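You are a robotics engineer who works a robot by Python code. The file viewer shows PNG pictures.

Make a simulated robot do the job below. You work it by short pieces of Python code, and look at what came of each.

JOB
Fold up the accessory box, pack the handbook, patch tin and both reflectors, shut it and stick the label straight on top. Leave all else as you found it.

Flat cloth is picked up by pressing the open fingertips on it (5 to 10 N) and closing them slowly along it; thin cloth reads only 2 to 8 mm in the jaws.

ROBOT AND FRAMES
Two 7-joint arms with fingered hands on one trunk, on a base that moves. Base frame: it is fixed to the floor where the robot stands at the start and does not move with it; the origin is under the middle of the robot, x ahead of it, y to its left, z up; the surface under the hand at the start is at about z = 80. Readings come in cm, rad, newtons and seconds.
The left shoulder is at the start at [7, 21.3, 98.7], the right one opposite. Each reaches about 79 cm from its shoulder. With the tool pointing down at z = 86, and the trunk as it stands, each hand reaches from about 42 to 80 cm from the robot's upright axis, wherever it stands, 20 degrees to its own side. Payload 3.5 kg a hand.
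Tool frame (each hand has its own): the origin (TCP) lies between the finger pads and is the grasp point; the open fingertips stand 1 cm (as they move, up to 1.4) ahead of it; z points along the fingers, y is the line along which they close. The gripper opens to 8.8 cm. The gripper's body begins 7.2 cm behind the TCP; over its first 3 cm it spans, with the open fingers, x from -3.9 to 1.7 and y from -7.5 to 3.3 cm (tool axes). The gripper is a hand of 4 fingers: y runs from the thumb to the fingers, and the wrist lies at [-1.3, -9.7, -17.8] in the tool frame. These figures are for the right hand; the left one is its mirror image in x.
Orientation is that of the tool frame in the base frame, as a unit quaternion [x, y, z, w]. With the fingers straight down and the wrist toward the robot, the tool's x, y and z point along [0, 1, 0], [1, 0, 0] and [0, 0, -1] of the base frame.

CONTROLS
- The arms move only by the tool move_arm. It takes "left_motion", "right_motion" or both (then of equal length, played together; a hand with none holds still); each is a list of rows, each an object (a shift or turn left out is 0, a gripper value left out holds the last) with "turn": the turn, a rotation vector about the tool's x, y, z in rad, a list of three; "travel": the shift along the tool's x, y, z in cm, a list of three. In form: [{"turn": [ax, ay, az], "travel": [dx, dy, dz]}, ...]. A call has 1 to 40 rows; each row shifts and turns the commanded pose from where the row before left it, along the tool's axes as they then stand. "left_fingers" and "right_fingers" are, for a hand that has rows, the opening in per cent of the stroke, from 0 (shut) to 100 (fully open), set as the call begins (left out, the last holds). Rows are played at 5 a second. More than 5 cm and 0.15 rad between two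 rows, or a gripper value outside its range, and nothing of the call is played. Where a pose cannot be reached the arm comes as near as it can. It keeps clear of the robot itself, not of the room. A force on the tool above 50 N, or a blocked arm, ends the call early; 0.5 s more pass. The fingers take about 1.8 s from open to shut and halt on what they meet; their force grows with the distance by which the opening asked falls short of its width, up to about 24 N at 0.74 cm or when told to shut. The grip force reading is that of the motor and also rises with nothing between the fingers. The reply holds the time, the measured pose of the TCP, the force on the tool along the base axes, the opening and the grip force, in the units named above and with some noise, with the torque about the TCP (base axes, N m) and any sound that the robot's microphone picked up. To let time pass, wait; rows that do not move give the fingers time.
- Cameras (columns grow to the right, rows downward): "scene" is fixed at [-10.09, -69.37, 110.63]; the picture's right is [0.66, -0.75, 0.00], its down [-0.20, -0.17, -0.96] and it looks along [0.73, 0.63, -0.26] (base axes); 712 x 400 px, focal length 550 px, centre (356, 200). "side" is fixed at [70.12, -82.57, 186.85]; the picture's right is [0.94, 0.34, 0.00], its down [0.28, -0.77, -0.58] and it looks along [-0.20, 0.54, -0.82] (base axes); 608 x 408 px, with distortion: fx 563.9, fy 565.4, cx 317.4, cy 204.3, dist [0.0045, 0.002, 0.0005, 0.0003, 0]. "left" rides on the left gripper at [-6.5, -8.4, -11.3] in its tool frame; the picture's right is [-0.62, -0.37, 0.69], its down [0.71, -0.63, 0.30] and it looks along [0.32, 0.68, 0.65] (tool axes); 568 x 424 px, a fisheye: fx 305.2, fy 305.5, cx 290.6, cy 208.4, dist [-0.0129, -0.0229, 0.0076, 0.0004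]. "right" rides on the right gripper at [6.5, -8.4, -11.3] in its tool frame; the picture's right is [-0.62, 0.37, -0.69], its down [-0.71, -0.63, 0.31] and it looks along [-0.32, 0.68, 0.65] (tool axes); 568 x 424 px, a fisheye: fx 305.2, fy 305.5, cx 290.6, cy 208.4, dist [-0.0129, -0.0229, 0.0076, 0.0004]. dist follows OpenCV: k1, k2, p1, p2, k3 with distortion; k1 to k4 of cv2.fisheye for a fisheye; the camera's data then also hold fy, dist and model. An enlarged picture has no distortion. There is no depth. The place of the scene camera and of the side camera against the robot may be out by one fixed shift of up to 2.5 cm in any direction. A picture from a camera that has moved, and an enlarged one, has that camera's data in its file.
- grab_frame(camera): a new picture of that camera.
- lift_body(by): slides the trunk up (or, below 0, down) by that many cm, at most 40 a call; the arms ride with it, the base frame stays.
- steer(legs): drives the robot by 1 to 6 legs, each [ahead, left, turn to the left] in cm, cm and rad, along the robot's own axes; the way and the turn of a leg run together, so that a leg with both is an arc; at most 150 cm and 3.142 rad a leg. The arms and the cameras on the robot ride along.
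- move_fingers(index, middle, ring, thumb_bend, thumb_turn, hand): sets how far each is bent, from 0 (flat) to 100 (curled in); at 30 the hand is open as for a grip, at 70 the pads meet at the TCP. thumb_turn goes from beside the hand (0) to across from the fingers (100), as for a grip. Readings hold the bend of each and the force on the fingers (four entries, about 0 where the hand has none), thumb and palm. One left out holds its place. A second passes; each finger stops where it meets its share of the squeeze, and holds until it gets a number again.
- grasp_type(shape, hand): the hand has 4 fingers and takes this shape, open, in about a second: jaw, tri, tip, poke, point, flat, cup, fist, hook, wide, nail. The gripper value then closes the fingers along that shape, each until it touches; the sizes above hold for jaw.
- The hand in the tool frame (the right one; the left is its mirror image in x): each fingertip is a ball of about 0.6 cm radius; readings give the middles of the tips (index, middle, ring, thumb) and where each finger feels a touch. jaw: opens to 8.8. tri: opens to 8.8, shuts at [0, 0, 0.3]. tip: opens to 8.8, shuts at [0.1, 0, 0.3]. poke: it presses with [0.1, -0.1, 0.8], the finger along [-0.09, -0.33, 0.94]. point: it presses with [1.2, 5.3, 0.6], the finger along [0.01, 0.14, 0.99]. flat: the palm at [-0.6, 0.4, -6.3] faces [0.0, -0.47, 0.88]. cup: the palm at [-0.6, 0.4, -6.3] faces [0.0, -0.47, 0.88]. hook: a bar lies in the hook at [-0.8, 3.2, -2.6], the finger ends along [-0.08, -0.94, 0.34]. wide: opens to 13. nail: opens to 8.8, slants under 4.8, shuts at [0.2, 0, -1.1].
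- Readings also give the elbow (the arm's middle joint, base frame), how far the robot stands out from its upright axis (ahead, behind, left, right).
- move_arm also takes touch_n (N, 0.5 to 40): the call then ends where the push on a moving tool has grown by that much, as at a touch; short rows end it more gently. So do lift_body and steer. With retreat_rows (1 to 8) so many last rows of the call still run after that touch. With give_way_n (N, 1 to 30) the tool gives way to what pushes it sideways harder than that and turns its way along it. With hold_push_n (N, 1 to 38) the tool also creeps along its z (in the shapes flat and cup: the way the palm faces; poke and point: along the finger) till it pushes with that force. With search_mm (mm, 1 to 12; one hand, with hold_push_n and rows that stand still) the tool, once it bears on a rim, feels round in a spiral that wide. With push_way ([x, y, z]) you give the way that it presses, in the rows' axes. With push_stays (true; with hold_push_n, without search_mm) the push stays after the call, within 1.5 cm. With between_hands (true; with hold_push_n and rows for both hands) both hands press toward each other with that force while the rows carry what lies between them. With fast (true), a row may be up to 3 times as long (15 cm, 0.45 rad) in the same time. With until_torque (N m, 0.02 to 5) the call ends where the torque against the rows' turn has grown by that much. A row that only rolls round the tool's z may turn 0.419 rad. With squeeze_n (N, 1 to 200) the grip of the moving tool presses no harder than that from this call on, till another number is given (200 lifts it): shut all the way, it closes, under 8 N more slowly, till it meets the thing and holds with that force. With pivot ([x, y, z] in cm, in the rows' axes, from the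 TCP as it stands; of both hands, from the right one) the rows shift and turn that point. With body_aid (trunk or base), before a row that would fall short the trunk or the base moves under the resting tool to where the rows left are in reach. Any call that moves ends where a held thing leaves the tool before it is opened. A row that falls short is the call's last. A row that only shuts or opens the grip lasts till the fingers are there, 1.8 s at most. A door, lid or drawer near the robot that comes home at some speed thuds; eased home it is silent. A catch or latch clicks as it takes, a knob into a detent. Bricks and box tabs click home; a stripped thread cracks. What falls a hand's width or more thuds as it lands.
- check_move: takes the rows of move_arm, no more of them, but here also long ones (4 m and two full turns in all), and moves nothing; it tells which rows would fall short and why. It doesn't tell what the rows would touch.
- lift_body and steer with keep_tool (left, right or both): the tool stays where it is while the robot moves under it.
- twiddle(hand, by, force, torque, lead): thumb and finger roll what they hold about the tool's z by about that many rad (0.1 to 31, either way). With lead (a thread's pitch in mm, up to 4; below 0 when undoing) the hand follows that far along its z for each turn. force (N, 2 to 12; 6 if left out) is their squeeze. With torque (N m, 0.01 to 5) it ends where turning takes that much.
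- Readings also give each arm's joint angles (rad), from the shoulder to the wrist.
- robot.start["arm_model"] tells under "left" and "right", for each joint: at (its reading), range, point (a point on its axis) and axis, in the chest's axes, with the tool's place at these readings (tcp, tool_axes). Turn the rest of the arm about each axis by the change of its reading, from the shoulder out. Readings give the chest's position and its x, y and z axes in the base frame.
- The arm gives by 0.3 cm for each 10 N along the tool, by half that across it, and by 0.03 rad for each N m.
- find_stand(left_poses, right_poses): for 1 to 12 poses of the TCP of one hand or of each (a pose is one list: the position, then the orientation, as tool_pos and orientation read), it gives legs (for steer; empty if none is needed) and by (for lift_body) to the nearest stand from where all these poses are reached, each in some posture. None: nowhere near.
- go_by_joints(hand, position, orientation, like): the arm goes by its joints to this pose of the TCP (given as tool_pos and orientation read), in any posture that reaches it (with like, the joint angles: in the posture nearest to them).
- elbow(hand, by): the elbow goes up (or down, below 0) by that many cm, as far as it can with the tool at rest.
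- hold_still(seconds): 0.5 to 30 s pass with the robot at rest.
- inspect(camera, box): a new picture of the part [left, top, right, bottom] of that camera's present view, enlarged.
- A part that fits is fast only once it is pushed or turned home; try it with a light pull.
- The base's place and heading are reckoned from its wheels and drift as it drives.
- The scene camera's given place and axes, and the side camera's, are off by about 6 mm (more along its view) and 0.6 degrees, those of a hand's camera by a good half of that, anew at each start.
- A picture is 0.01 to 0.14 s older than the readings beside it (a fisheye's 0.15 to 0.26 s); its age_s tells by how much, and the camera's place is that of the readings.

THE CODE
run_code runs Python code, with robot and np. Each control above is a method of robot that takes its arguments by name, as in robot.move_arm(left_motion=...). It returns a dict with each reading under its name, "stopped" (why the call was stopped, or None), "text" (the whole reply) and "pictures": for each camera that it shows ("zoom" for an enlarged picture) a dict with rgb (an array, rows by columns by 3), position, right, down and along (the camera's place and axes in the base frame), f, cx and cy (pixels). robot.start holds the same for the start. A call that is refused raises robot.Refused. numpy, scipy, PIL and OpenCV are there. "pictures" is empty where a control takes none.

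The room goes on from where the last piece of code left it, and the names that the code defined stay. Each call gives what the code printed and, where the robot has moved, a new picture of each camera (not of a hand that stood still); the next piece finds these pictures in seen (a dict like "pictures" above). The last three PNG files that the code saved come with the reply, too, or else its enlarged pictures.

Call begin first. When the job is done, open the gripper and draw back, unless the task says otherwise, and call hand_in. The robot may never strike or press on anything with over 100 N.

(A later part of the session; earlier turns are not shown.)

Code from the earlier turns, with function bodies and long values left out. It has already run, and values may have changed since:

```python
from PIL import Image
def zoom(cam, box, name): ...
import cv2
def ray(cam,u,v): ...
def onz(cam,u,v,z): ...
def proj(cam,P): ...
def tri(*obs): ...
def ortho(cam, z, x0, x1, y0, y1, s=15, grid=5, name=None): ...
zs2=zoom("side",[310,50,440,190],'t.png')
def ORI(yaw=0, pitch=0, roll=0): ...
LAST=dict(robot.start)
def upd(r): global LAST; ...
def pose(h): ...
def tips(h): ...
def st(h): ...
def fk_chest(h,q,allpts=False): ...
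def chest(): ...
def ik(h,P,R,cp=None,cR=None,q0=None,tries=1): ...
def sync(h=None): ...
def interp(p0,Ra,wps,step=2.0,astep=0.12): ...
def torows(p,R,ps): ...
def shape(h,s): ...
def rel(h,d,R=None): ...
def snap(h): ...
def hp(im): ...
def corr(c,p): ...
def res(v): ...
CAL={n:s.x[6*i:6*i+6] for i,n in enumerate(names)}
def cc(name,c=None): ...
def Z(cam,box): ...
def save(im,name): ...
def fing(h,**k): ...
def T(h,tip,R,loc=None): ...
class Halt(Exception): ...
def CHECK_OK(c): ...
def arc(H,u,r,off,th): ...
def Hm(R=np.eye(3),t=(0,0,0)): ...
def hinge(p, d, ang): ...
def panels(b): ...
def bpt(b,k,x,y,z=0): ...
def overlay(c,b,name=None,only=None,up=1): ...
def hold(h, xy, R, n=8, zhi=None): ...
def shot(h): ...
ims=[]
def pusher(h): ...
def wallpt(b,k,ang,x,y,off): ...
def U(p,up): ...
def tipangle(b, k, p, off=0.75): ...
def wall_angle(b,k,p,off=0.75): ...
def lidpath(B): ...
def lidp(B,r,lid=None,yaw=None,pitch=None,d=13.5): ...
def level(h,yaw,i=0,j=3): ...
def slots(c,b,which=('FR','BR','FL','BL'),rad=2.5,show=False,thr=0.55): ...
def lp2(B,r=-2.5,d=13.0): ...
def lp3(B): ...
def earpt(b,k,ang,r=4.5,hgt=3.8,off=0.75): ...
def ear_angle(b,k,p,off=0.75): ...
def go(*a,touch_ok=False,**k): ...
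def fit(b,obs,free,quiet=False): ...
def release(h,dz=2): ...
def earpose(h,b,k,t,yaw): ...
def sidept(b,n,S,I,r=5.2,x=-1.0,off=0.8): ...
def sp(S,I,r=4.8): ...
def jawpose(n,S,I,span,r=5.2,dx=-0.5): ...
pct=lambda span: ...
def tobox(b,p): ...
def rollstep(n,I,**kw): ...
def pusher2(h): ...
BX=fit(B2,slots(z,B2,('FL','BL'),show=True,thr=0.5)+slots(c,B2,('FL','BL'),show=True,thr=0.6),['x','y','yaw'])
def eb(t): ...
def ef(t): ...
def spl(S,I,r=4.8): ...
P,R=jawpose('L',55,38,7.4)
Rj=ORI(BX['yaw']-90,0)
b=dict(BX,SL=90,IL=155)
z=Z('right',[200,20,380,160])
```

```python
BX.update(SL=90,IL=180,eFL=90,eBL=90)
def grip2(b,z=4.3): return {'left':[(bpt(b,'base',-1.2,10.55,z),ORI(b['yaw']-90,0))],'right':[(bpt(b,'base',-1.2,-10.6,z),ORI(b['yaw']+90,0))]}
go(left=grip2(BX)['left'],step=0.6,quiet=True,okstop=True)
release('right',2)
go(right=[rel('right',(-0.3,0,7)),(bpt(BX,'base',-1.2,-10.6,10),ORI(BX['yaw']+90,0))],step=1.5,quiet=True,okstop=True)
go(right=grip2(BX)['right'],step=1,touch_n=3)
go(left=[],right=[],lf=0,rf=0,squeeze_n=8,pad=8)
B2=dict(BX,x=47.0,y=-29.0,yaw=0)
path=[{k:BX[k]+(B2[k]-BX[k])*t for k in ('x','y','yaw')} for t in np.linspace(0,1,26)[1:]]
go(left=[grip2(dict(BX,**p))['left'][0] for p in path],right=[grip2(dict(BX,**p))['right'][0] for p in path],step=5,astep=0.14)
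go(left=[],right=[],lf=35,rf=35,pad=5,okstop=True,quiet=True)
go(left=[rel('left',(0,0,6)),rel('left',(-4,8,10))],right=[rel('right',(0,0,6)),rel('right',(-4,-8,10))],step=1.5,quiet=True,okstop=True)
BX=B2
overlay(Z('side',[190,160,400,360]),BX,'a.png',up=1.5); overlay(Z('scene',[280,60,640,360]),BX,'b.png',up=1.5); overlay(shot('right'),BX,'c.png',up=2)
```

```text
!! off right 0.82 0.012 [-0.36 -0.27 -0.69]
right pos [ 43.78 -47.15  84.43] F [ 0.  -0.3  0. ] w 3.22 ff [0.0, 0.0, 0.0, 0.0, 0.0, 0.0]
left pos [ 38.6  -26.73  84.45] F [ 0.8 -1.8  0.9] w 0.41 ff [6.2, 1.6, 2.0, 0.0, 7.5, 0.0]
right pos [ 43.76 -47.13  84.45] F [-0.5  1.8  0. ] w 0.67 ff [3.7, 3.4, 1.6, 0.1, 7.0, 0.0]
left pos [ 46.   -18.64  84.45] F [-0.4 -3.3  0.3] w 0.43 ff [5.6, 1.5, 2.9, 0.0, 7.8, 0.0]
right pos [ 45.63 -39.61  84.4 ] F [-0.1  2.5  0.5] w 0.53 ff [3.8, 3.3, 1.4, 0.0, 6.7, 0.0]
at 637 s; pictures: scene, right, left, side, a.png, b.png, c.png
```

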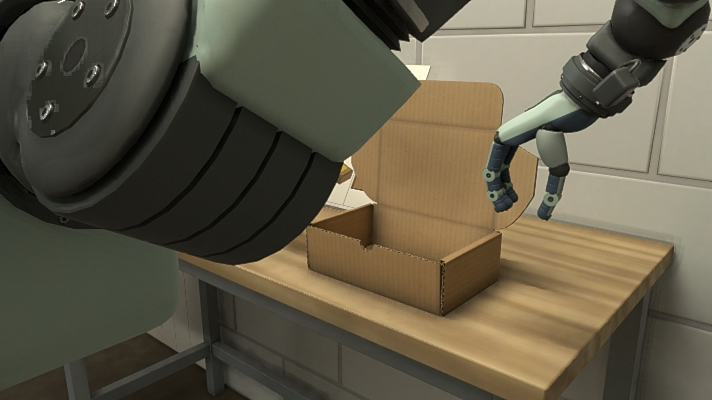

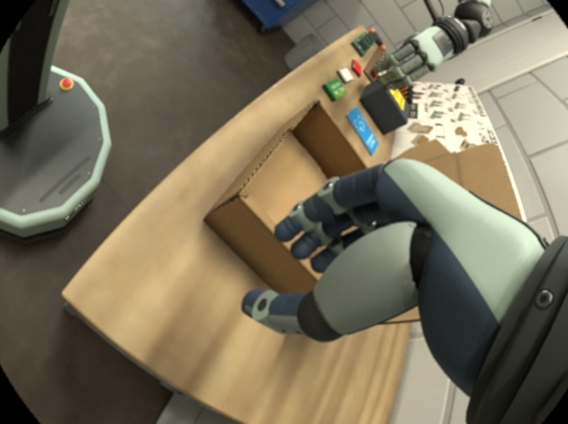

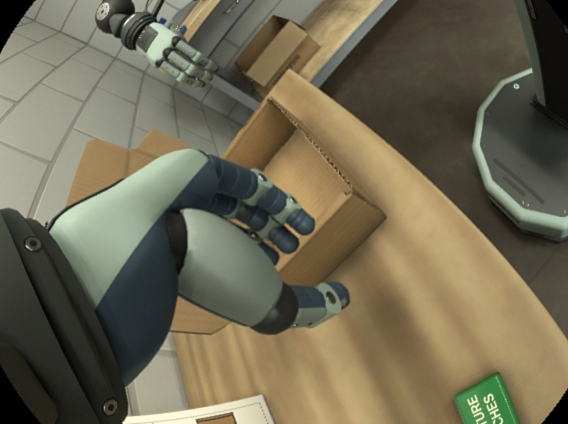

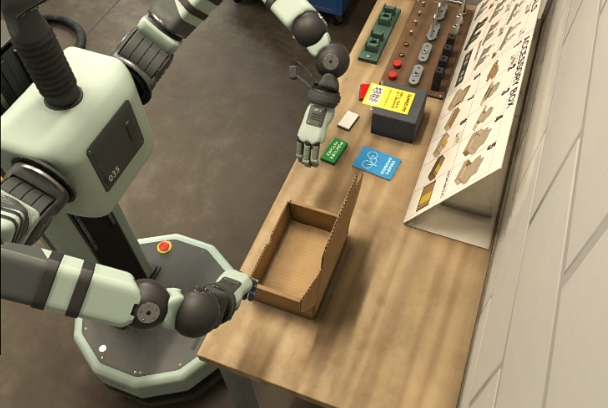

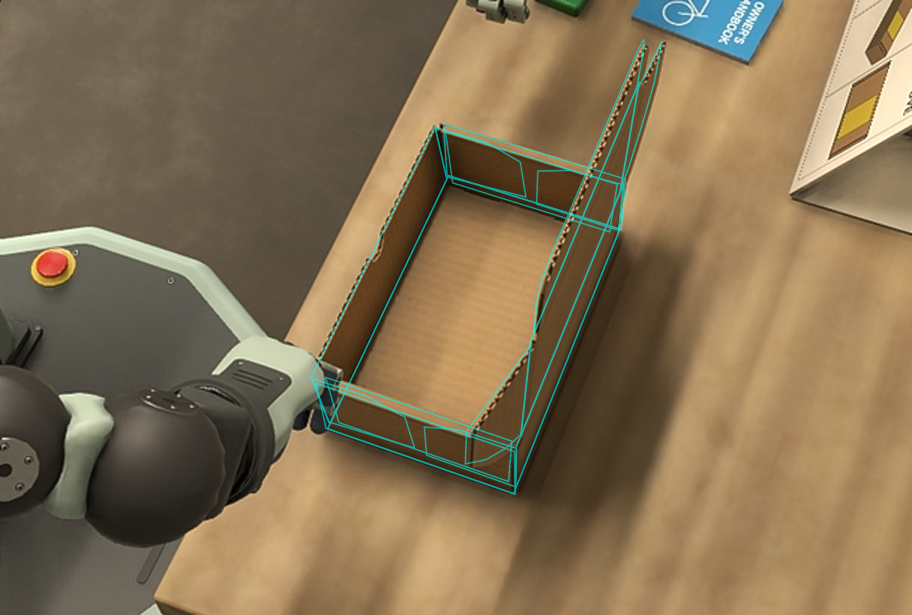

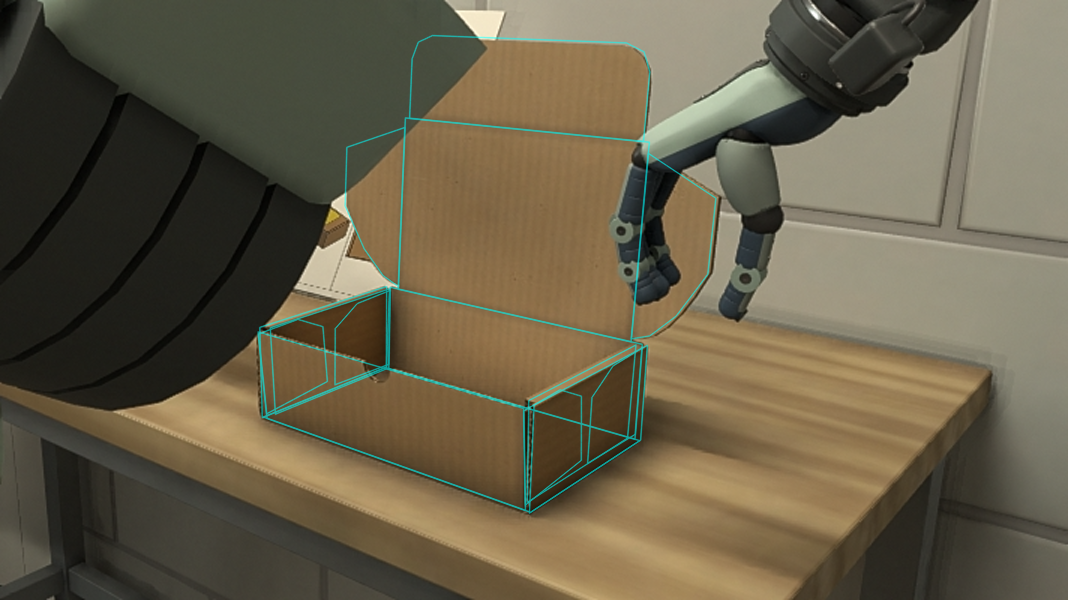

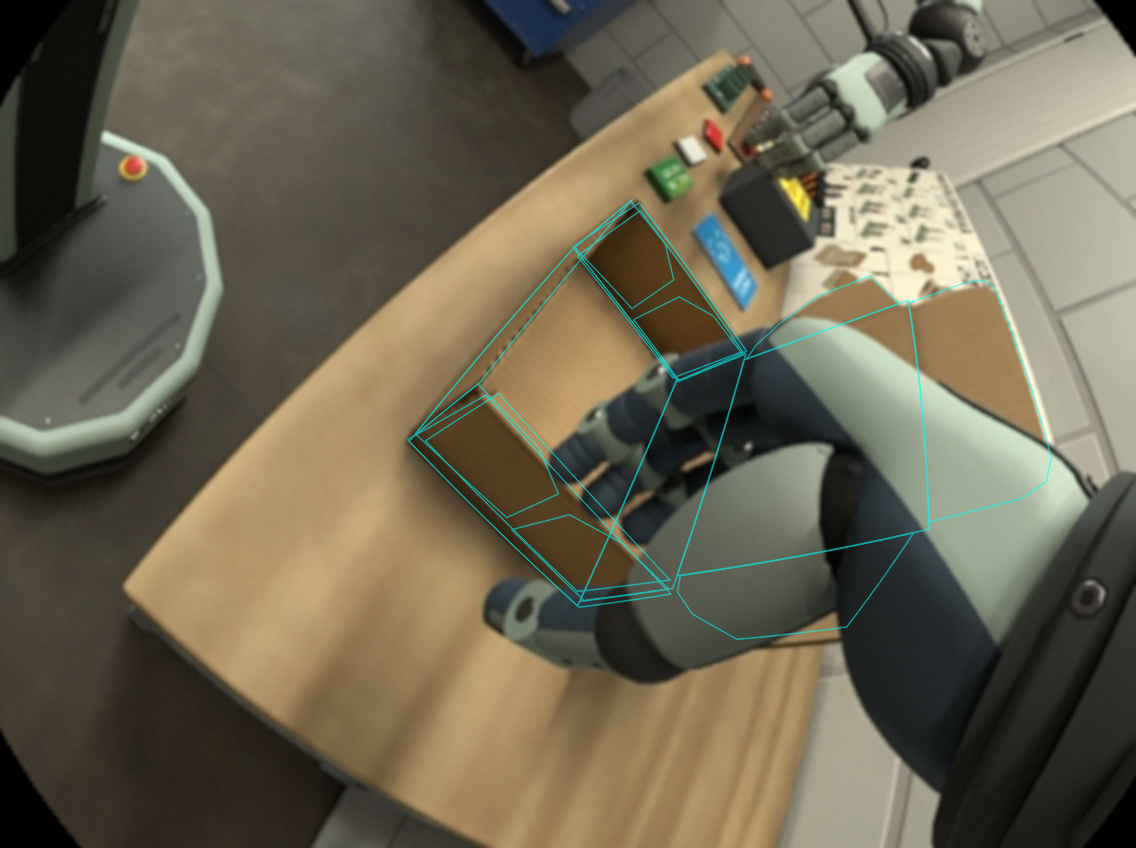

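```python
BX.update(F=86,B=89,lid=-2,dR=15)
go(right=[((40,-56,100),ORI(70,0))],left=[((38,6,102),ORI(-30,0)),((42,20,100),ORI(-25,0))],step=2.5,quiet=True)
robot.hold_still(seconds=0.5); cL1=shot('left')
go(left=[((40,24,99),ORI(10,0))],step=2.5,quiet=True)
robot.hold_still(seconds=0.5); cL2=shot('left')
go(left=[((30,12,104),ORI(-20,0))],step=2.5,quiet=True)
zI=Z('side',[310,60,440,190]); zI0=cc('side',zs2)
ims=[ortho(c,80.8,37,62,-4,30,s=22,grid=2) for c in (cL1,cL2,zI)]
for n,im in zip('abc',ims): save(im,n+'.png')
```

```text
Traceback (most recent call last):
  File "code86", line 7, in <module>
    go(left=[((30,12,104),ORI(-20,0))],step=2.5,quiet=True)
    ~~^^^^^^^^^^^^^^^^^^^^^^^^^^^^^^^^^^^^^^^^^^^^^^^^^^^^^
  File "code57", line 4, in go
    r=_go2(*a,**k)
  File "code20", line 13, in go
    if 'short' in c and not CHECK_OK(c): raise Halt('CHECK: '+c)
                                         ^^^^^^^^^^^^^^^^^^^^^^^
Halt: CHECK: left hand would fall short: row 1, 2, 3, 4, 5, 6, 7 (row 1: joint 1, 5 at its end (1 is at the shoulder); short by 0.9 cm and 0.035 rad; another posture of the arm reaches the last pose; with body_aid the robot looks for a place from which the rows are in reach)
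left fingertips at the last pose, as now bent (base frame): [[32.2, 10.7, 103.8], [32.6, 12.0, 103.8], [33.2, 13.3, 104.1], [28.2, 12.7, 103.9]]
at 644 s; pictures: scene, right, left, side
```

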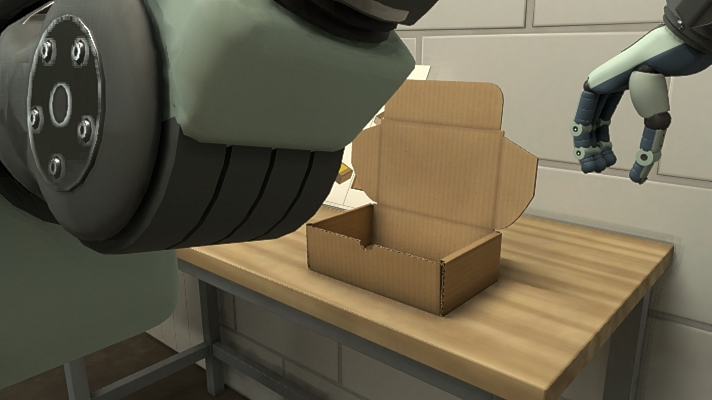

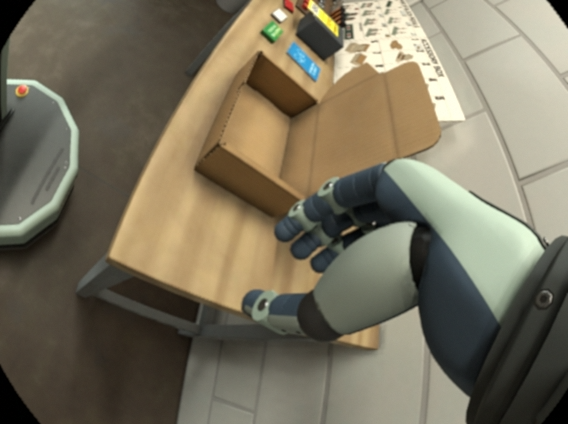

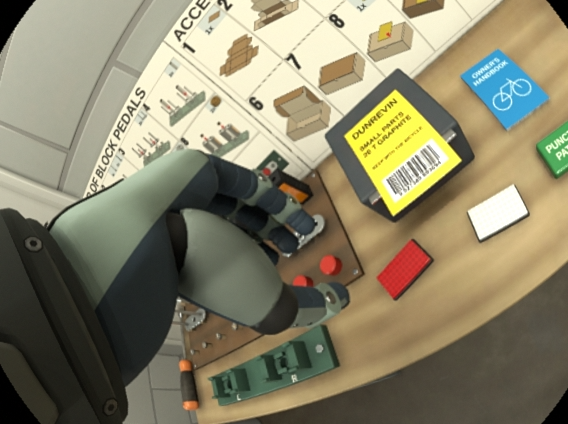

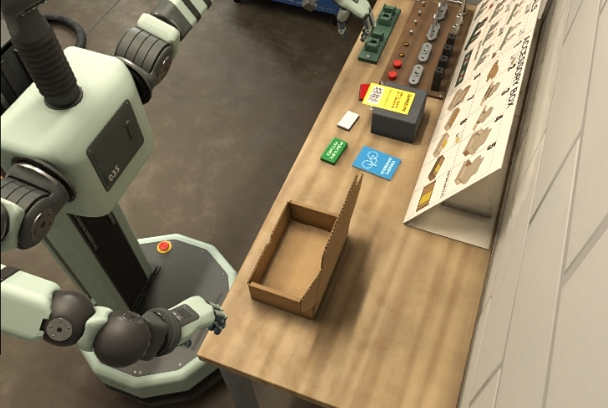

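```python
a=ortho(cL1,80.8,37,62,-4,30,s=22,grid=2); b=ortho(cL2,80.8,37,62,-4,30,s=22,grid=2)
Image.fromarray(a).save('a.png'); Image.fromarray(b).save('b.png')
zi=Z('side',[310,60,440,190]); Image.fromarray(zi['rgb']).save('c.png')
print(cL1['position'],cL2['position'])
```

```text
[ 31.71  18.07 111.26] [ 32.92  16.58 110.15]
at 644 s; pictures: a.png, b.png, c.png
```

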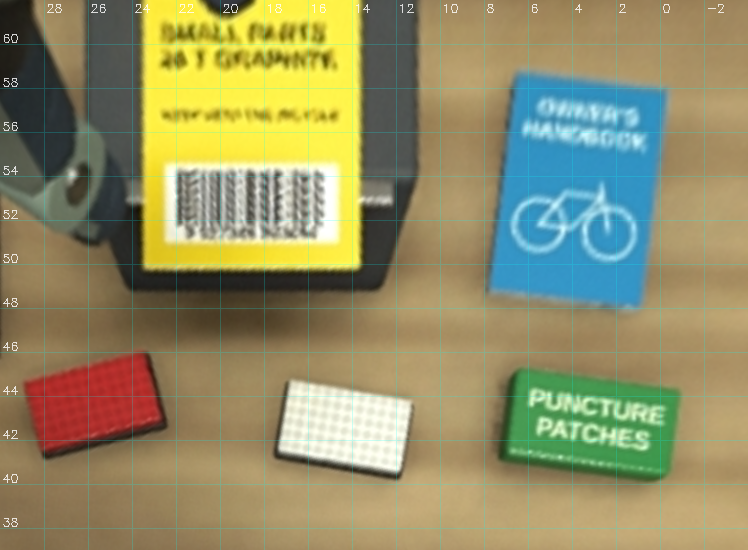

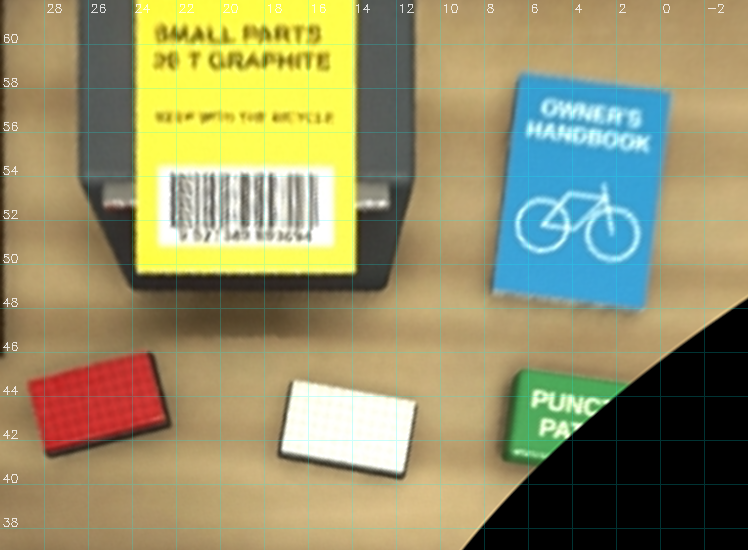

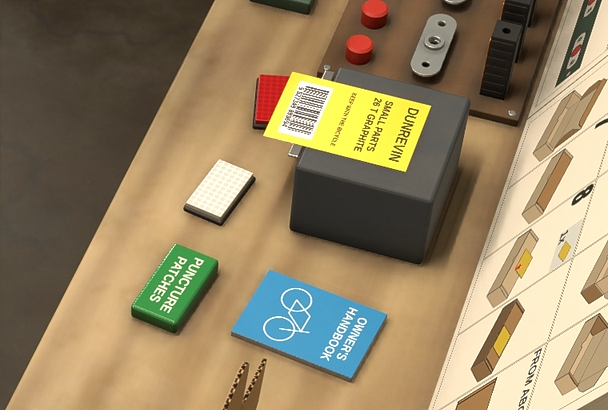

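```python
r=robot.grab_frame(camera='side'); cs=corr(r['pictures']['side'],CAL['side']); overlay(cs,BX,'a.png',up=2)
r=robot.grab_frame(camera='scene'); cn=corr(r['pictures']['scene'],CAL['scene']); save(cv2.resize(cn['rgb'],None,fx=2,fy=2),'b.png')
save(cL2['rgb'],'c.png')
print(LAST['text'])
```

```text
taken
at 644 s; pictures: a.png, b.png, c.png
```

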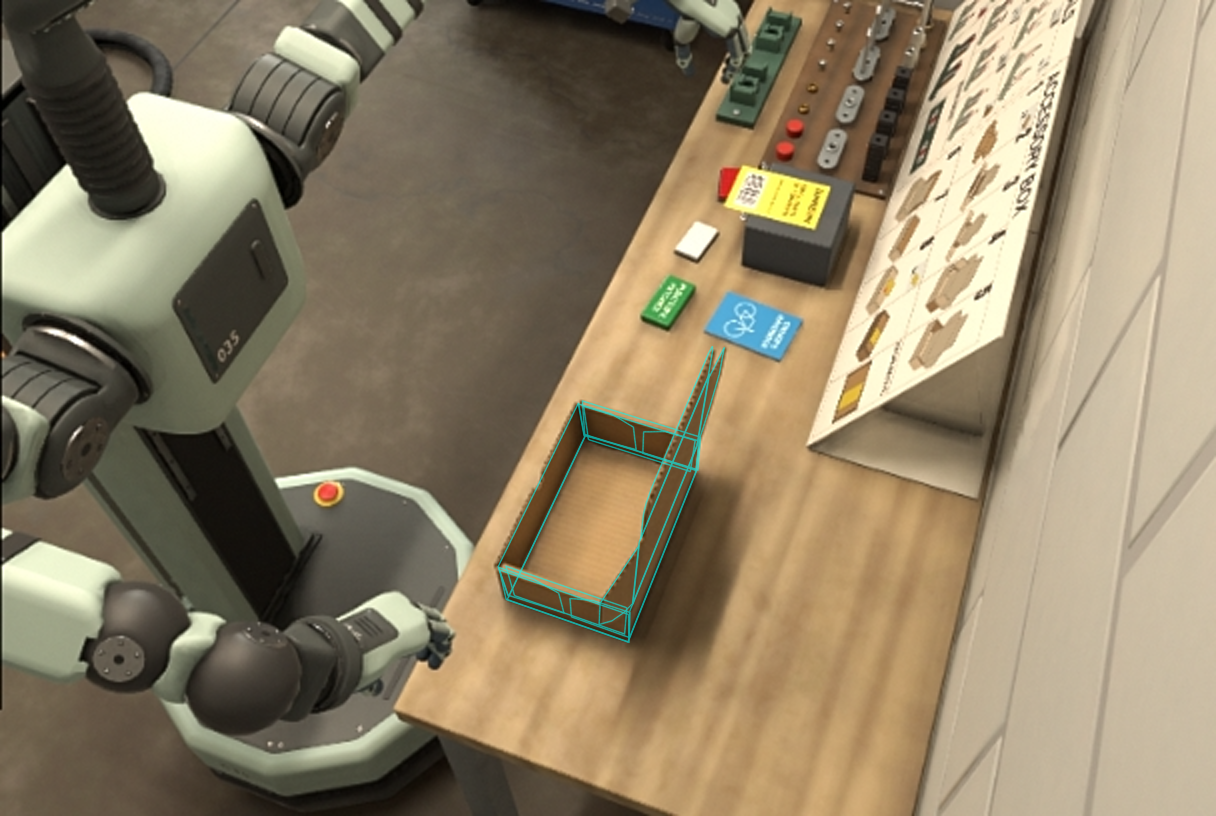

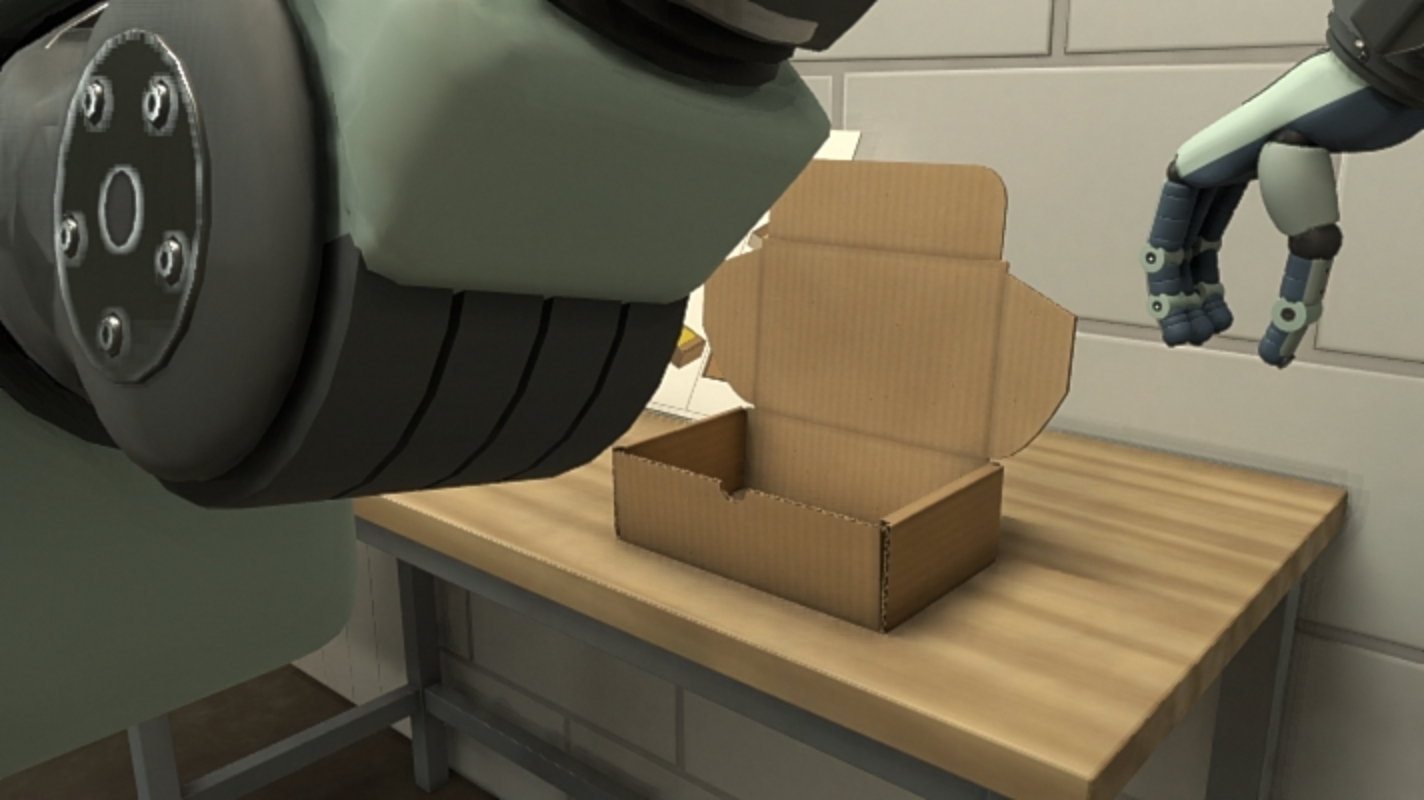

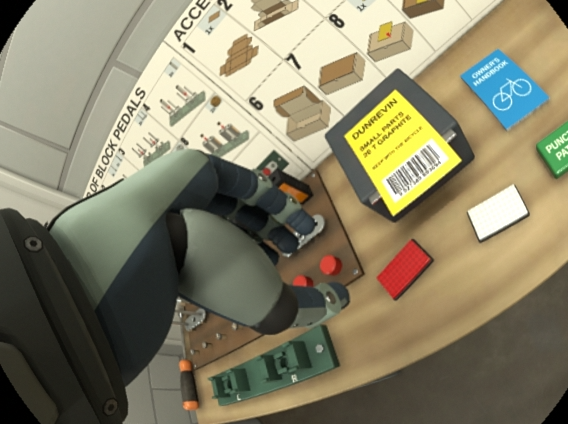

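```python
def o2w(u,v,z,c=cL1):
    p=np.array([62-v/22,30-u/22,80.8]); o=np.array(c['position']); return o+(p-o)*(z-o[2])/(p[2]-o[2])
items={'book':([(515,72),(667,89),(641,305),(490,289)],[(268,270),(386,313),(354,378),(230,333)]),
       'white':([(290,380),(413,402),(400,473),(278,452)],[(254,171),(221,217),(185,204),(221,159)]),
       'label':([(143,269),(360,269)],[(290,71),(263,136)])}
import itertools
def tri2(c1,px1,c2,px2):
    o1=np.array(c1['position']);o2=np.array(c2['position'])
    d1=onz(c1,px1,80)-o1; d2=onz(c2,px2,80)-o2; d1/=np.linalg.norm(d1); d2/=np.linalg.norm(d2)
    t=np.linalg.lstsq(np.c_[d1,-d2],o2-o1,rcond=None)[0]; a=o1+t[0]*d1; b=o2+t[1]*d2
    return (a+b)/2,np.linalg.norm(a-b)
for k,(A,B) in items.items():
    print(k)
    for a in A:
        pa=proj(cL1,np.array([o2w(*a,80.8)]))[0]
        best=min((tri2(cL1,pa,zi,b) for b in B),key=lambda t:t[1]+abs(t[0][2]-(87.3 if k=='label' else 81)))
        print('  ',best)
r=upd(robot.hold_still(seconds=0.5)); print(r['text'])
```

```text
book
Traceback (most recent call last):
  File "code90", line 16, in <module>
    best=min((tri2(cL1,pa,zi,b) for b in B),key=lambda t:t[1]+abs(t[0][2]-(87.3 if k=='label' else 81)))
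  File "code90", line 16, in <genexpr>
    best=min((tri2(cL1,pa,zi,b) for b in B),key=lambda t:t[1]+abs(t[0][2]-(87.3 if k=='label' else 81)))
              ~~~~^^^^^^^^^^^^^
  File "code90", line 9, in tri2
    d1=onz(c1,px1,80)-o1; d2=onz(c2,px2,80)-o2; d1/=np.linalg.norm(d1); d2/=np.linalg.norm(d2)
       ~~~^^^^^^^^^^^
TypeError: onz() missing 1 required positional argument: 'z'
at 644 s; pictures: none, as the robot has not moved
```

```python
def tri2(c1,px1,c2,px2):
    o1=np.array(c1['position']);o2=np.array(c2['position'])
    d1=onz(c1,*px1,80)-o1; d2=onz(c2,*px2,80)-o2; d1/=np.linalg.norm(d1); d2/=np.linalg.norm(d2)
    t=np.linalg.lstsq(np.c_[d1,-d2],o2-o1,rcond=None)[0]; a=o1+t[0]*d1; b=o2+t[1]*d2
    return (a+b)/2,np.linalg.norm(a-b)
for k,(A,B) in items.items():
    print(k)
    for a in A:
        pa=proj(cL1,np.array([o2w(*a,80.8)]))[0]
        best=min((tri2(cL1,pa,zi,b) for b in B),key=lambda t:t[1]+abs(t[0][2]-(87.3 if k=='label' else 81)))
        print('  ',best)
r=upd(robot.hold_still(seconds=0.5)); print(r['text'])
```

```text
book
   (array([58.99,  6.5 , 80.54]), np.float64(0.050723087414272144))
   (array([58.36, -0.48, 80.48]), np.float64(0.24039133085105718))
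   (array([48.33,  0.61, 80.37]), np.float64(0.07354570581902757))
   (array([49.09,  7.6 , 80.43]), np.float64(0.03530069498967232))
white
   (array([44.79, 16.88, 80.9 ]), np.float64(0.23655948292877685))
   (array([43.84, 11.27, 80.78]), np.float64(0.22645306632108742))
   (array([40.63, 11.8 , 80.59]), np.float64(0.1552097779977301))
   (array([41.68, 17.45, 80.62]), np.float64(0.38594047138253834))
label
   (array([45.79, 22.3 , 87.5 ]), np.float64(0.02633687779016145))
   (array([45.92, 14.63, 87.4 ]), np.float64(0.1250596873753131))
time_s: 644.7
left_tool_pos: [40.18, 23.91, 99.07]
left_orientation: [0.645, 0.764, 0.0, -0.002]
left_contact_force: [0.1, 0.0, -0.1]
left_mean force: [0.02, -0.17, -0.22]
left_ft_torque: [-0.02, -0.03, 0.02]
left_width: 3.19
left_finger_force: 0.0
left_shape: jaw
left_bend: [56.0, 56.0, 56.0, 55.0, 100.0]
left_finger forces: [0.1, 0.0, 0.0, 0.0, 0.0, 0.0]
left_fingertips: [[-0.45, 2.2, 0.37], [0.96, 2.18, 0.31], [2.25, 2.14, 0.03], [0.05, -2.23, 0.21]]
left_joint angles: [2.812, 1.447, 0.84, 1.553, 1.449, 0.03, -1.354]
left_elbow: [6.63, 21.52, 111.64]
right_tool_pos: [39.95, -56.3, 99.9]
right_orientation: [0.174, 0.985, 0.003, 0.002]
right_contact_force: [0.1, -0.1, -0.4]
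right_mean force: [0.12, 0.16, -0.01]
right_ft_torque: [-0.03, 0.01, 0.0]
right_width: 2.84
right_finger_force: 0.1
right_shape: jaw
right_bend: [56.0, 55.0, 56.0, 57.0, 100.0]
right_finger forces: [0.1, 0.1, 0.1, 0.0, 0.1, 0.0]
right_fingertips: [[0.49, 2.1, 0.29], [-1.01, 2.21, 0.4], [-2.28, 2.2, 0.0], [-0.01, -2.23, 0.35]]
right_joint angles: [2.957, 0.726, 0.002, 1.881, 0.108, -0.892, -1.513]
right_elbow: [10.14, -69.79, 127.96]
trunk travel left (down, up): [-63.2, 20.8]
robot x, y, heading: [-3.61, -28.73, 0.005]
stands out: [49.5, 26.5, 56.6, 47.9]
chest position: [-3.63, -28.72, 106.86]
chest axes: [[1.0, 0.0036, -0.0021], [-0.0036, 1.0, -0.0007], [0.0021, 0.0007, 1.0]]
at 645 s; pictures: scene, side
```

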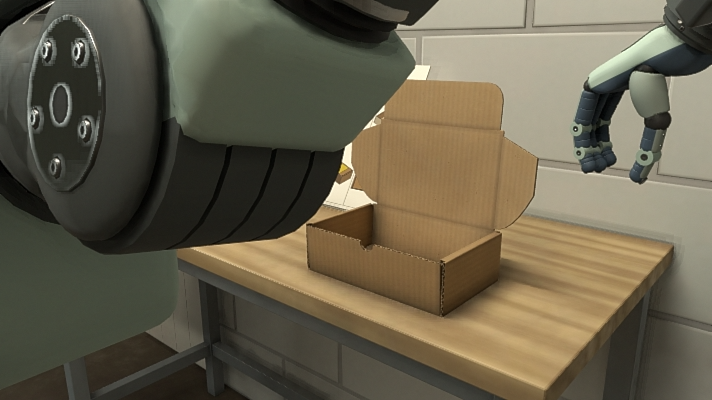

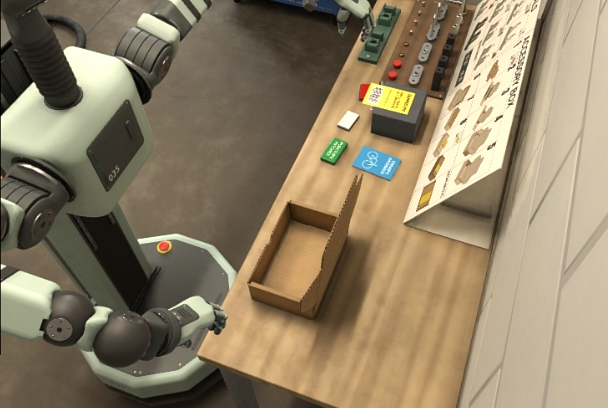

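```python
sync()
go(right=[((34,-66,100),ORI(60,0))],left=[((44,14,98),ORI(-40,0))])
r=upd(robot.steer(legs=[[1.5,11,0]])); sync(); print(LAST['robot x, y, heading'],r['stopped'],pose('left')[0],pose('right')[0])
Rb=ORI(-96.5,0)
go(left=[((52.2,3.75,90),Rb)],lf=100)
print(LAST['left_joint angles'],LAST['chest position'])
c=shot('left'); ortho(c,80.5,44,64,-6,14,s=30,grid=2,name='a.png')
```

```text
left pos [44.22 13.92 98.07] F [ 0.4 -0.9 -0.4] w 3.19 ff [0.0, 0.1, 0.0, 0.1, 0.0, 0.1]
right pos [ 34.2  -65.89  99.9 ] F [-0.2  0.   0.1] w 2.85 ff [0.0, 0.0, 0.0, 0.0, 0.1, 0.0]
[-2.33, -17.66, 0.006] None [45.79 25.17 97.94] [ 35.66 -54.68 100.04]
left pos [52.2   3.25 89.87] F [-0.1  0.3  0.3] w 8.25 ff [0.1, 0.0, 0.0, 0.0, 0.1, 0.0]
  !! off left 0.52 0.006 [ 0.   -0.5  -0.13]
[2.073, 0.578, 0.778, 1.215, 0.66, -1.087, -2.25] [-2.04, -17.68, 106.91]
at 652 s; pictures: scene, right, left, side, a.png
```

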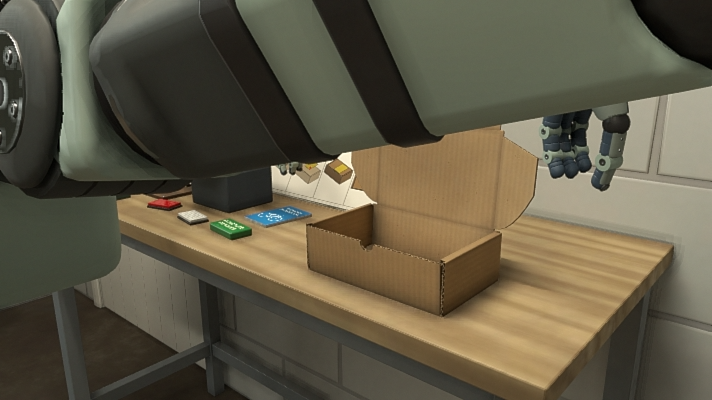

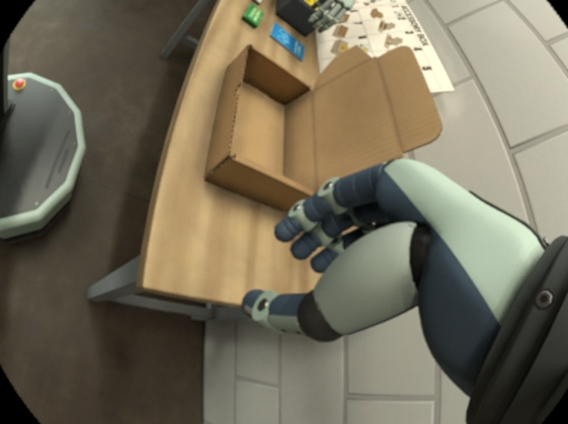

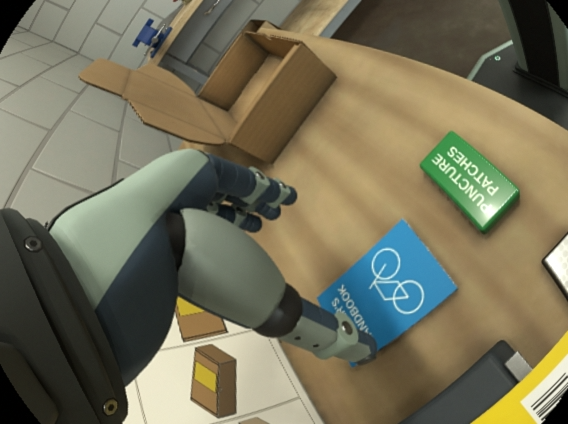

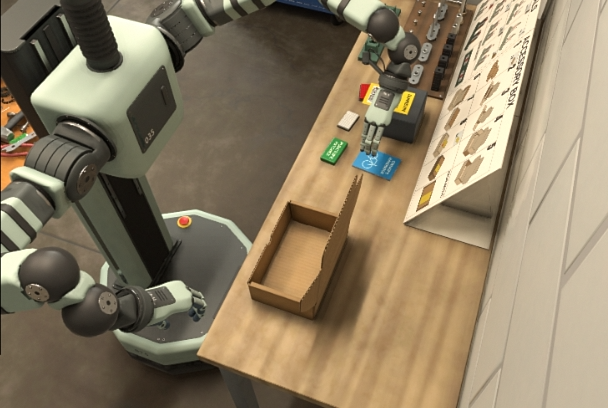

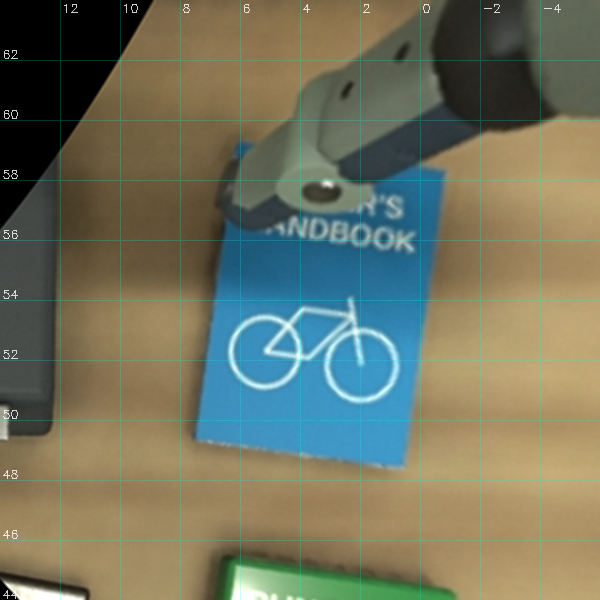

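```python
Rb=ORI(-97.7,0)
sync('left')
go(left=[((52.66,3.48,82.2),Rb)],step=1.5,lf=95)
go(left=[((52.66,3.48,80.4),Rb)],step=0.2,touch_n=2.0,touch_ok=True)
print(tips('left'))
go(left=[rel('left',(0,0,0.1))],quiet=True)
go(left=[],pad=6,lf=0,squeeze_n=8)
print(tips('left'),LAST['left_finger_force'])
go(left=[rel('left',(0,0,3))],step=0.6)
print(tips('left'))
```

```text
left pos [52.77  3.8  82.44] F [-1.1  0.5  0.7] w 8.42 ff [0.0, 0.0, 0.0, 0.0, 0.0, 0.1]
left pos [52.67  3.51 81.03] F [ 0.2 -0.8  0.2] w 8.26 ff [0.0, 0.0, 0.0, 0.1, 0.1, 0.0]
  TXT ['stopped in row 10 (left hand): TOUCH']
[[51.54 -1.18 80.68]
 [53.   -1.33 80.69]
 [54.37 -1.49 81.03]
 [53.37  8.3  80.84]]
left pos [52.65  3.5  81.05] F [ 0.1 -0.4  2.4] w 7.23 ff [0.4, 2.7, 0.0, 0.0, 3.4, 0.0]
[[51.61 -0.53 80.58]
 [53.06 -0.38 80.76]
 [54.43 -0.47 81.02]
 [53.14  7.28 80.76]] 4.8
left pos [52.64  3.46 81.98] F [-0.4  0.2  0.6] w 5.8 ff [0.0, 0.0, 0.1, 0.1, 0.1, 0.0]
  TXT ['stopped in row 4 (left hand): the held thing left the tool; the commanded pose is now the measured one']
Traceback (most recent call last):
  File "code93", line 9, in <module>
    go(left=[rel('left',(0,0,3))],step=0.6)
    ~~^^^^^^^^^^^^^^^^^^^^^^^^^^^^^^^^^^^^^
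  File "code57", line 4, in go
    r=_go2(*a,**k)
  File "code20", line 32, in go
    if r['stopped'] and not okstop and not ('touch_n' in kw and 'as was asked' in r['stopped']): raise Halt(r['stopped'])
                                                                                                 ^^^^^^^^^^^^^^^^^^^^^^^^
Halt: stopped in row 4 (left hand): the held thing left the tool; the commanded pose is now the measured one
at 660 s; pictures: scene, left, side
```

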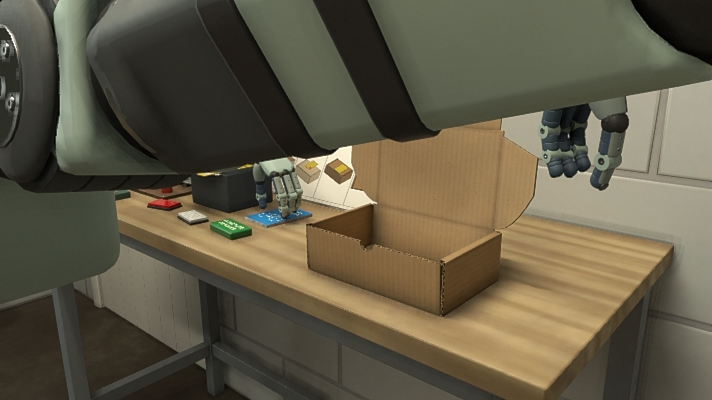

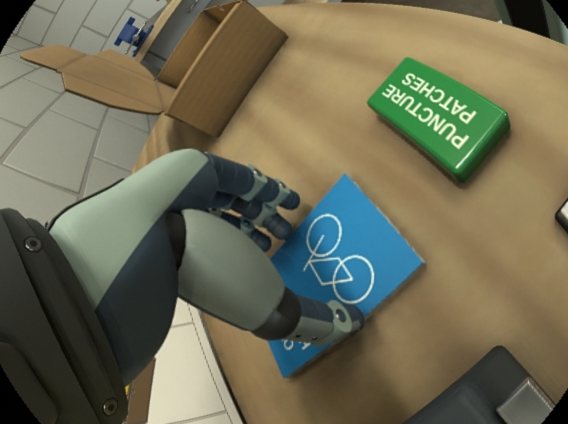

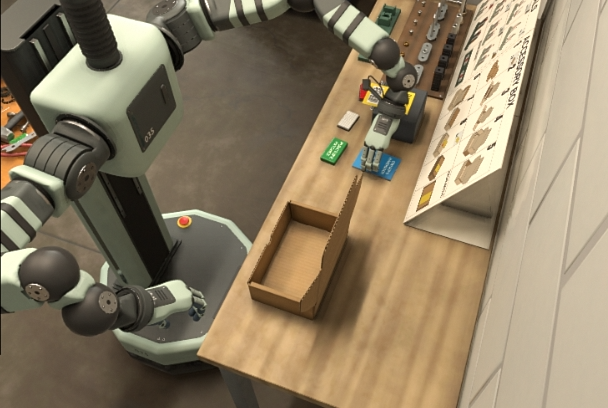

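```python
sync('left')
go(left=[((52.66,3.48,83),Rb)],step=1,lf=92,pad=4)
c=shot('left'); ortho(c,80.5,44,64,-6,14,s=30,grid=2,name='a.png')
print(LAST['left_fingertips'])
zi2=Z('side',[345,135,415,185]); save(zi2['rgb'],'b.png')
zi3=Z('scene',[230,190,330,240]); save(zi3['rgb'],'c.png')
```

```text
left pos [52.69  3.59 83.07] F [-0.3 -0.3 -0.2] w 8.08 ff [0.0, 0.1, 0.0, 0.0, 0.0, 0.0]
[[-0.48, 4.4, 0.43], [0.94, 4.71, 0.37], [2.31, 4.78, -0.02], [0.01, -4.69, 0.24]]
at 664 s; pictures: scene, left, side, a.png, b.png, c.png
```

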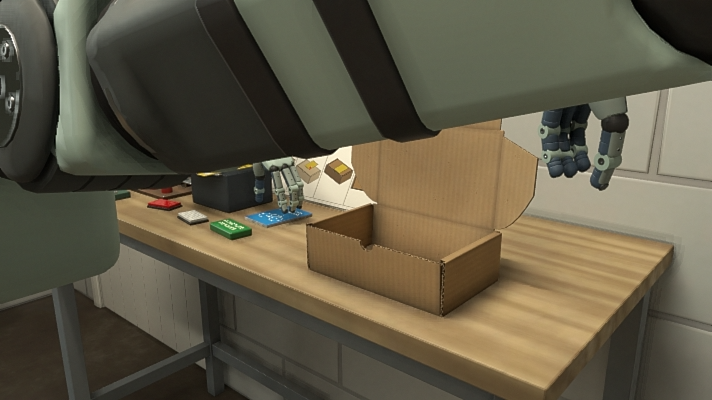

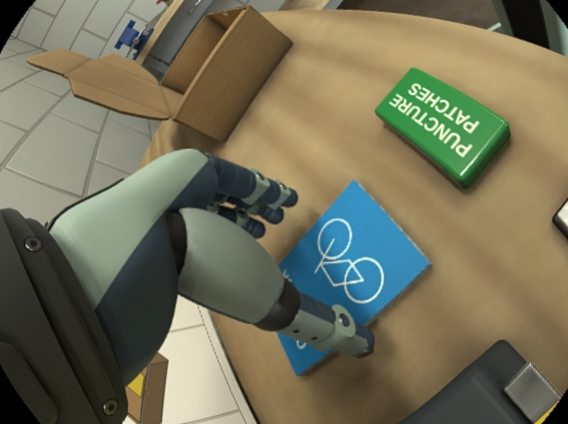

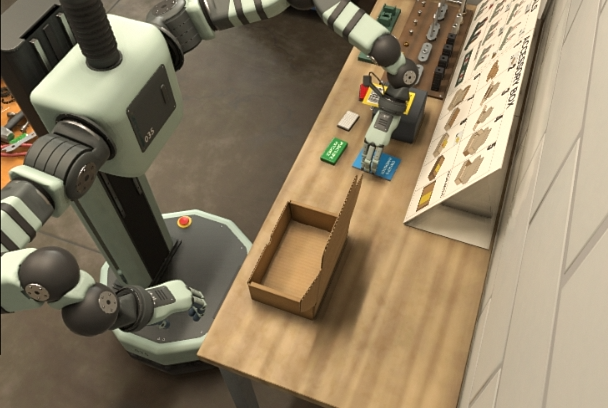

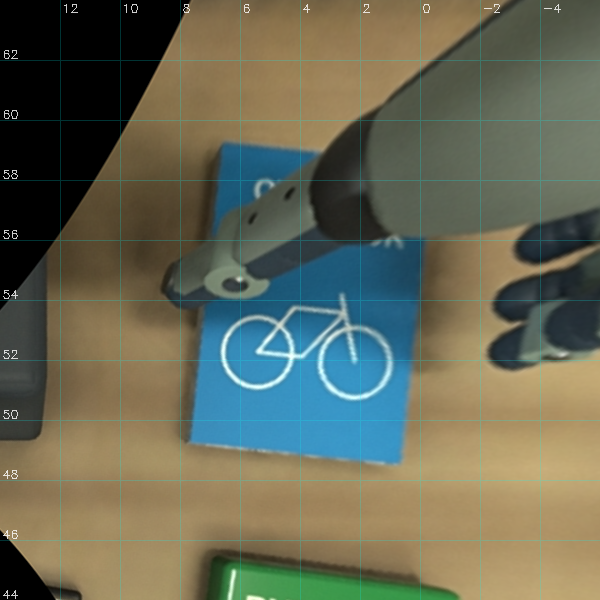

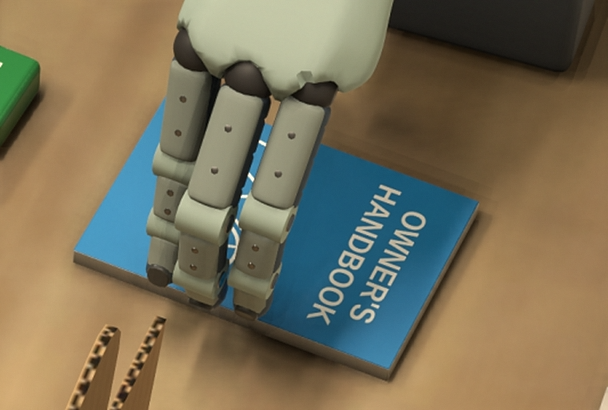

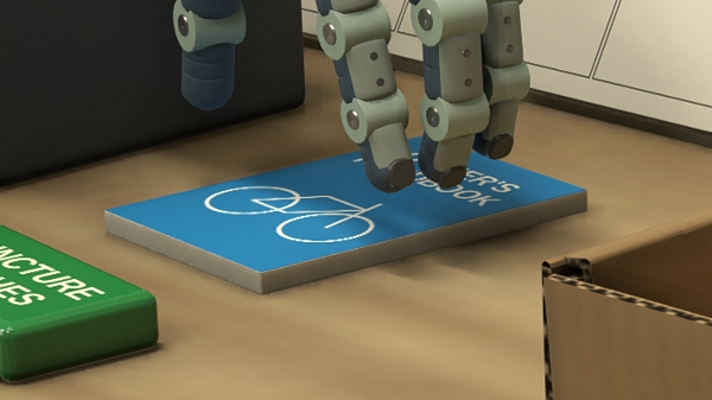

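```python
Rb=ORI(-96.1,1.2)
go(left=[((53.0,3.7,81.8),Rb)],step=0.6)
go(left=[((53.0,3.7,80.3),Rb)],step=0.15,touch_n=2.5,touch_ok=True)
go(left=[],pad=4,hold_push_n=5)
print(tips('left'))
go(left=[],pad=8,lf=0,squeeze_n=10,hold_push_n=5)
print(tips('left'),LAST['left_finger_force'])
go(left=[rel('left',(0,0,0.6))],step=0.15)
print(tips('left'),LAST['left_finger_force'])
go(left=[rel('left',(0,0,2))],step=0.5)
print(tips('left'),LAST['left_finger_force'])
zi3=Z('scene',[230,180,330,240]); save(zi3['rgb'],'c.png')
```

```text
left pos [52.94  3.8  81.91] F [0.4 0.4 0.3] w 8.04 ff [0.0, 0.0, 0.0, 0.0, 0.1, 0.1]
left pos [52.87  3.74 81.02] F [-0.4 -0.7  0.7] w 8.04 ff [0.0, 0.0, 0.0, 0.0, 0.2, 0.0]
  TXT ['stopped in row 9 (left hand): TOUCH']
left pos [52.96  3.62 80.86] F [0.  0.4 4.7] w 7.84 ff [0.2, 3.5, 0.0, 0.0, 1.6, 0.0]
[[51.95 -0.78 80.57]
 [53.36 -1.14 80.63]
 [54.73 -1.38 81.  ]
 [53.49  8.27 80.51]]
left pos [52.94  3.77 80.96] F [0.1 1.3 5.3] w 7.01 ff [1.3, 4.0, 1.0, 0.0, 10.5, 0.0]
[[52.01 -0.15 80.52]
 [53.41 -0.22 80.68]
 [54.83 -0.08 81.08]
 [53.31  7.58 80.62]] 9.6
left pos [53.    3.7  81.37] F [0.1 0.  2.1] w 6.84 ff [2.3, 4.4, 0.1, 0.0, 6.2, 0.0]
[[52.01 -0.37 80.99]
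 [53.57 -0.17 81.15]
 [54.89 -0.15 81.5 ]
 [53.4   7.16 81.02]] 9.5
left pos [52.85  3.68 83.38] F [ 0.2  0.5 -0.1] w 6.9 ff [0.7, 5.5, 0.0, 0.1, 5.6, 0.1]
[[51.95  0.12 82.9 ]
 [53.34 -0.32 83.04]
 [54.74 -0.17 83.5 ]
 [53.25  7.14 83.04]] 9.7
at 673 s; pictures: scene, left, side, c.png
```

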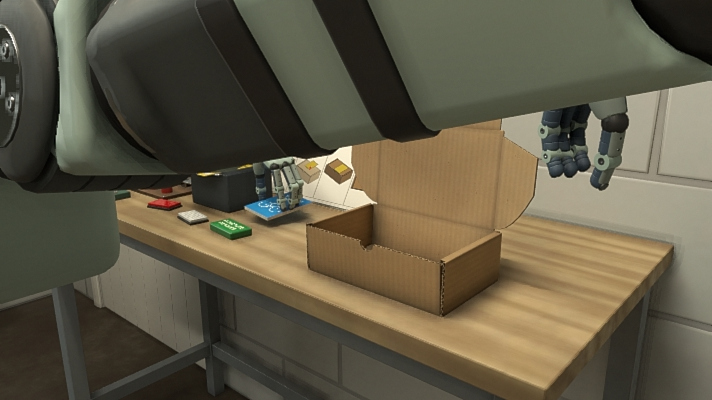

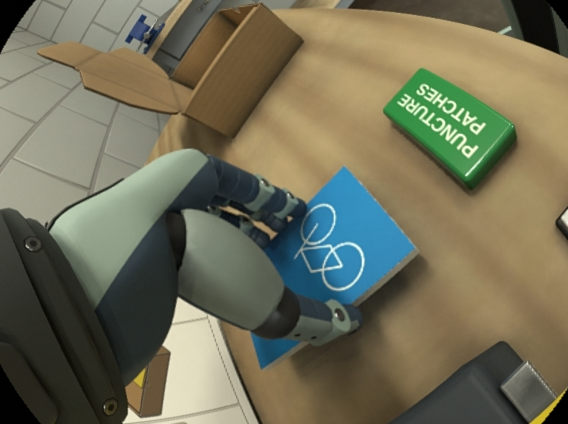

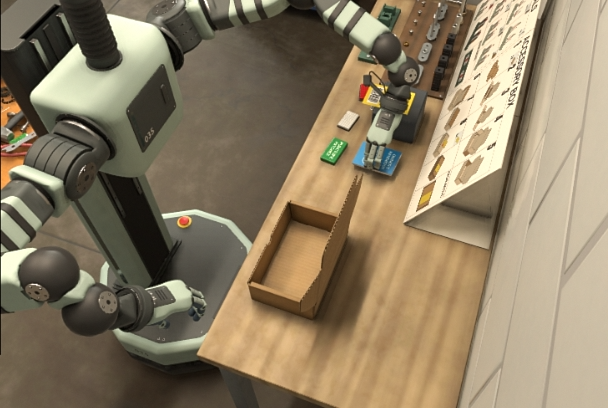

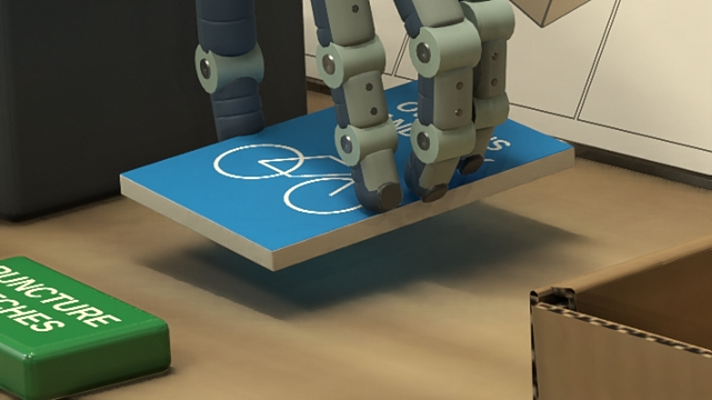

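```python
c=shot('left'); ortho(c,81.8,36,52,-4,12,s=36,grid=2,name='a.png')
print(LAST['left_finger forces'],LAST['left_width'])
```

```text
[0.7, 5.5, 0.0, 0.1, 5.6, 0.1] 6.9
at 673 s; pictures: a.png
```

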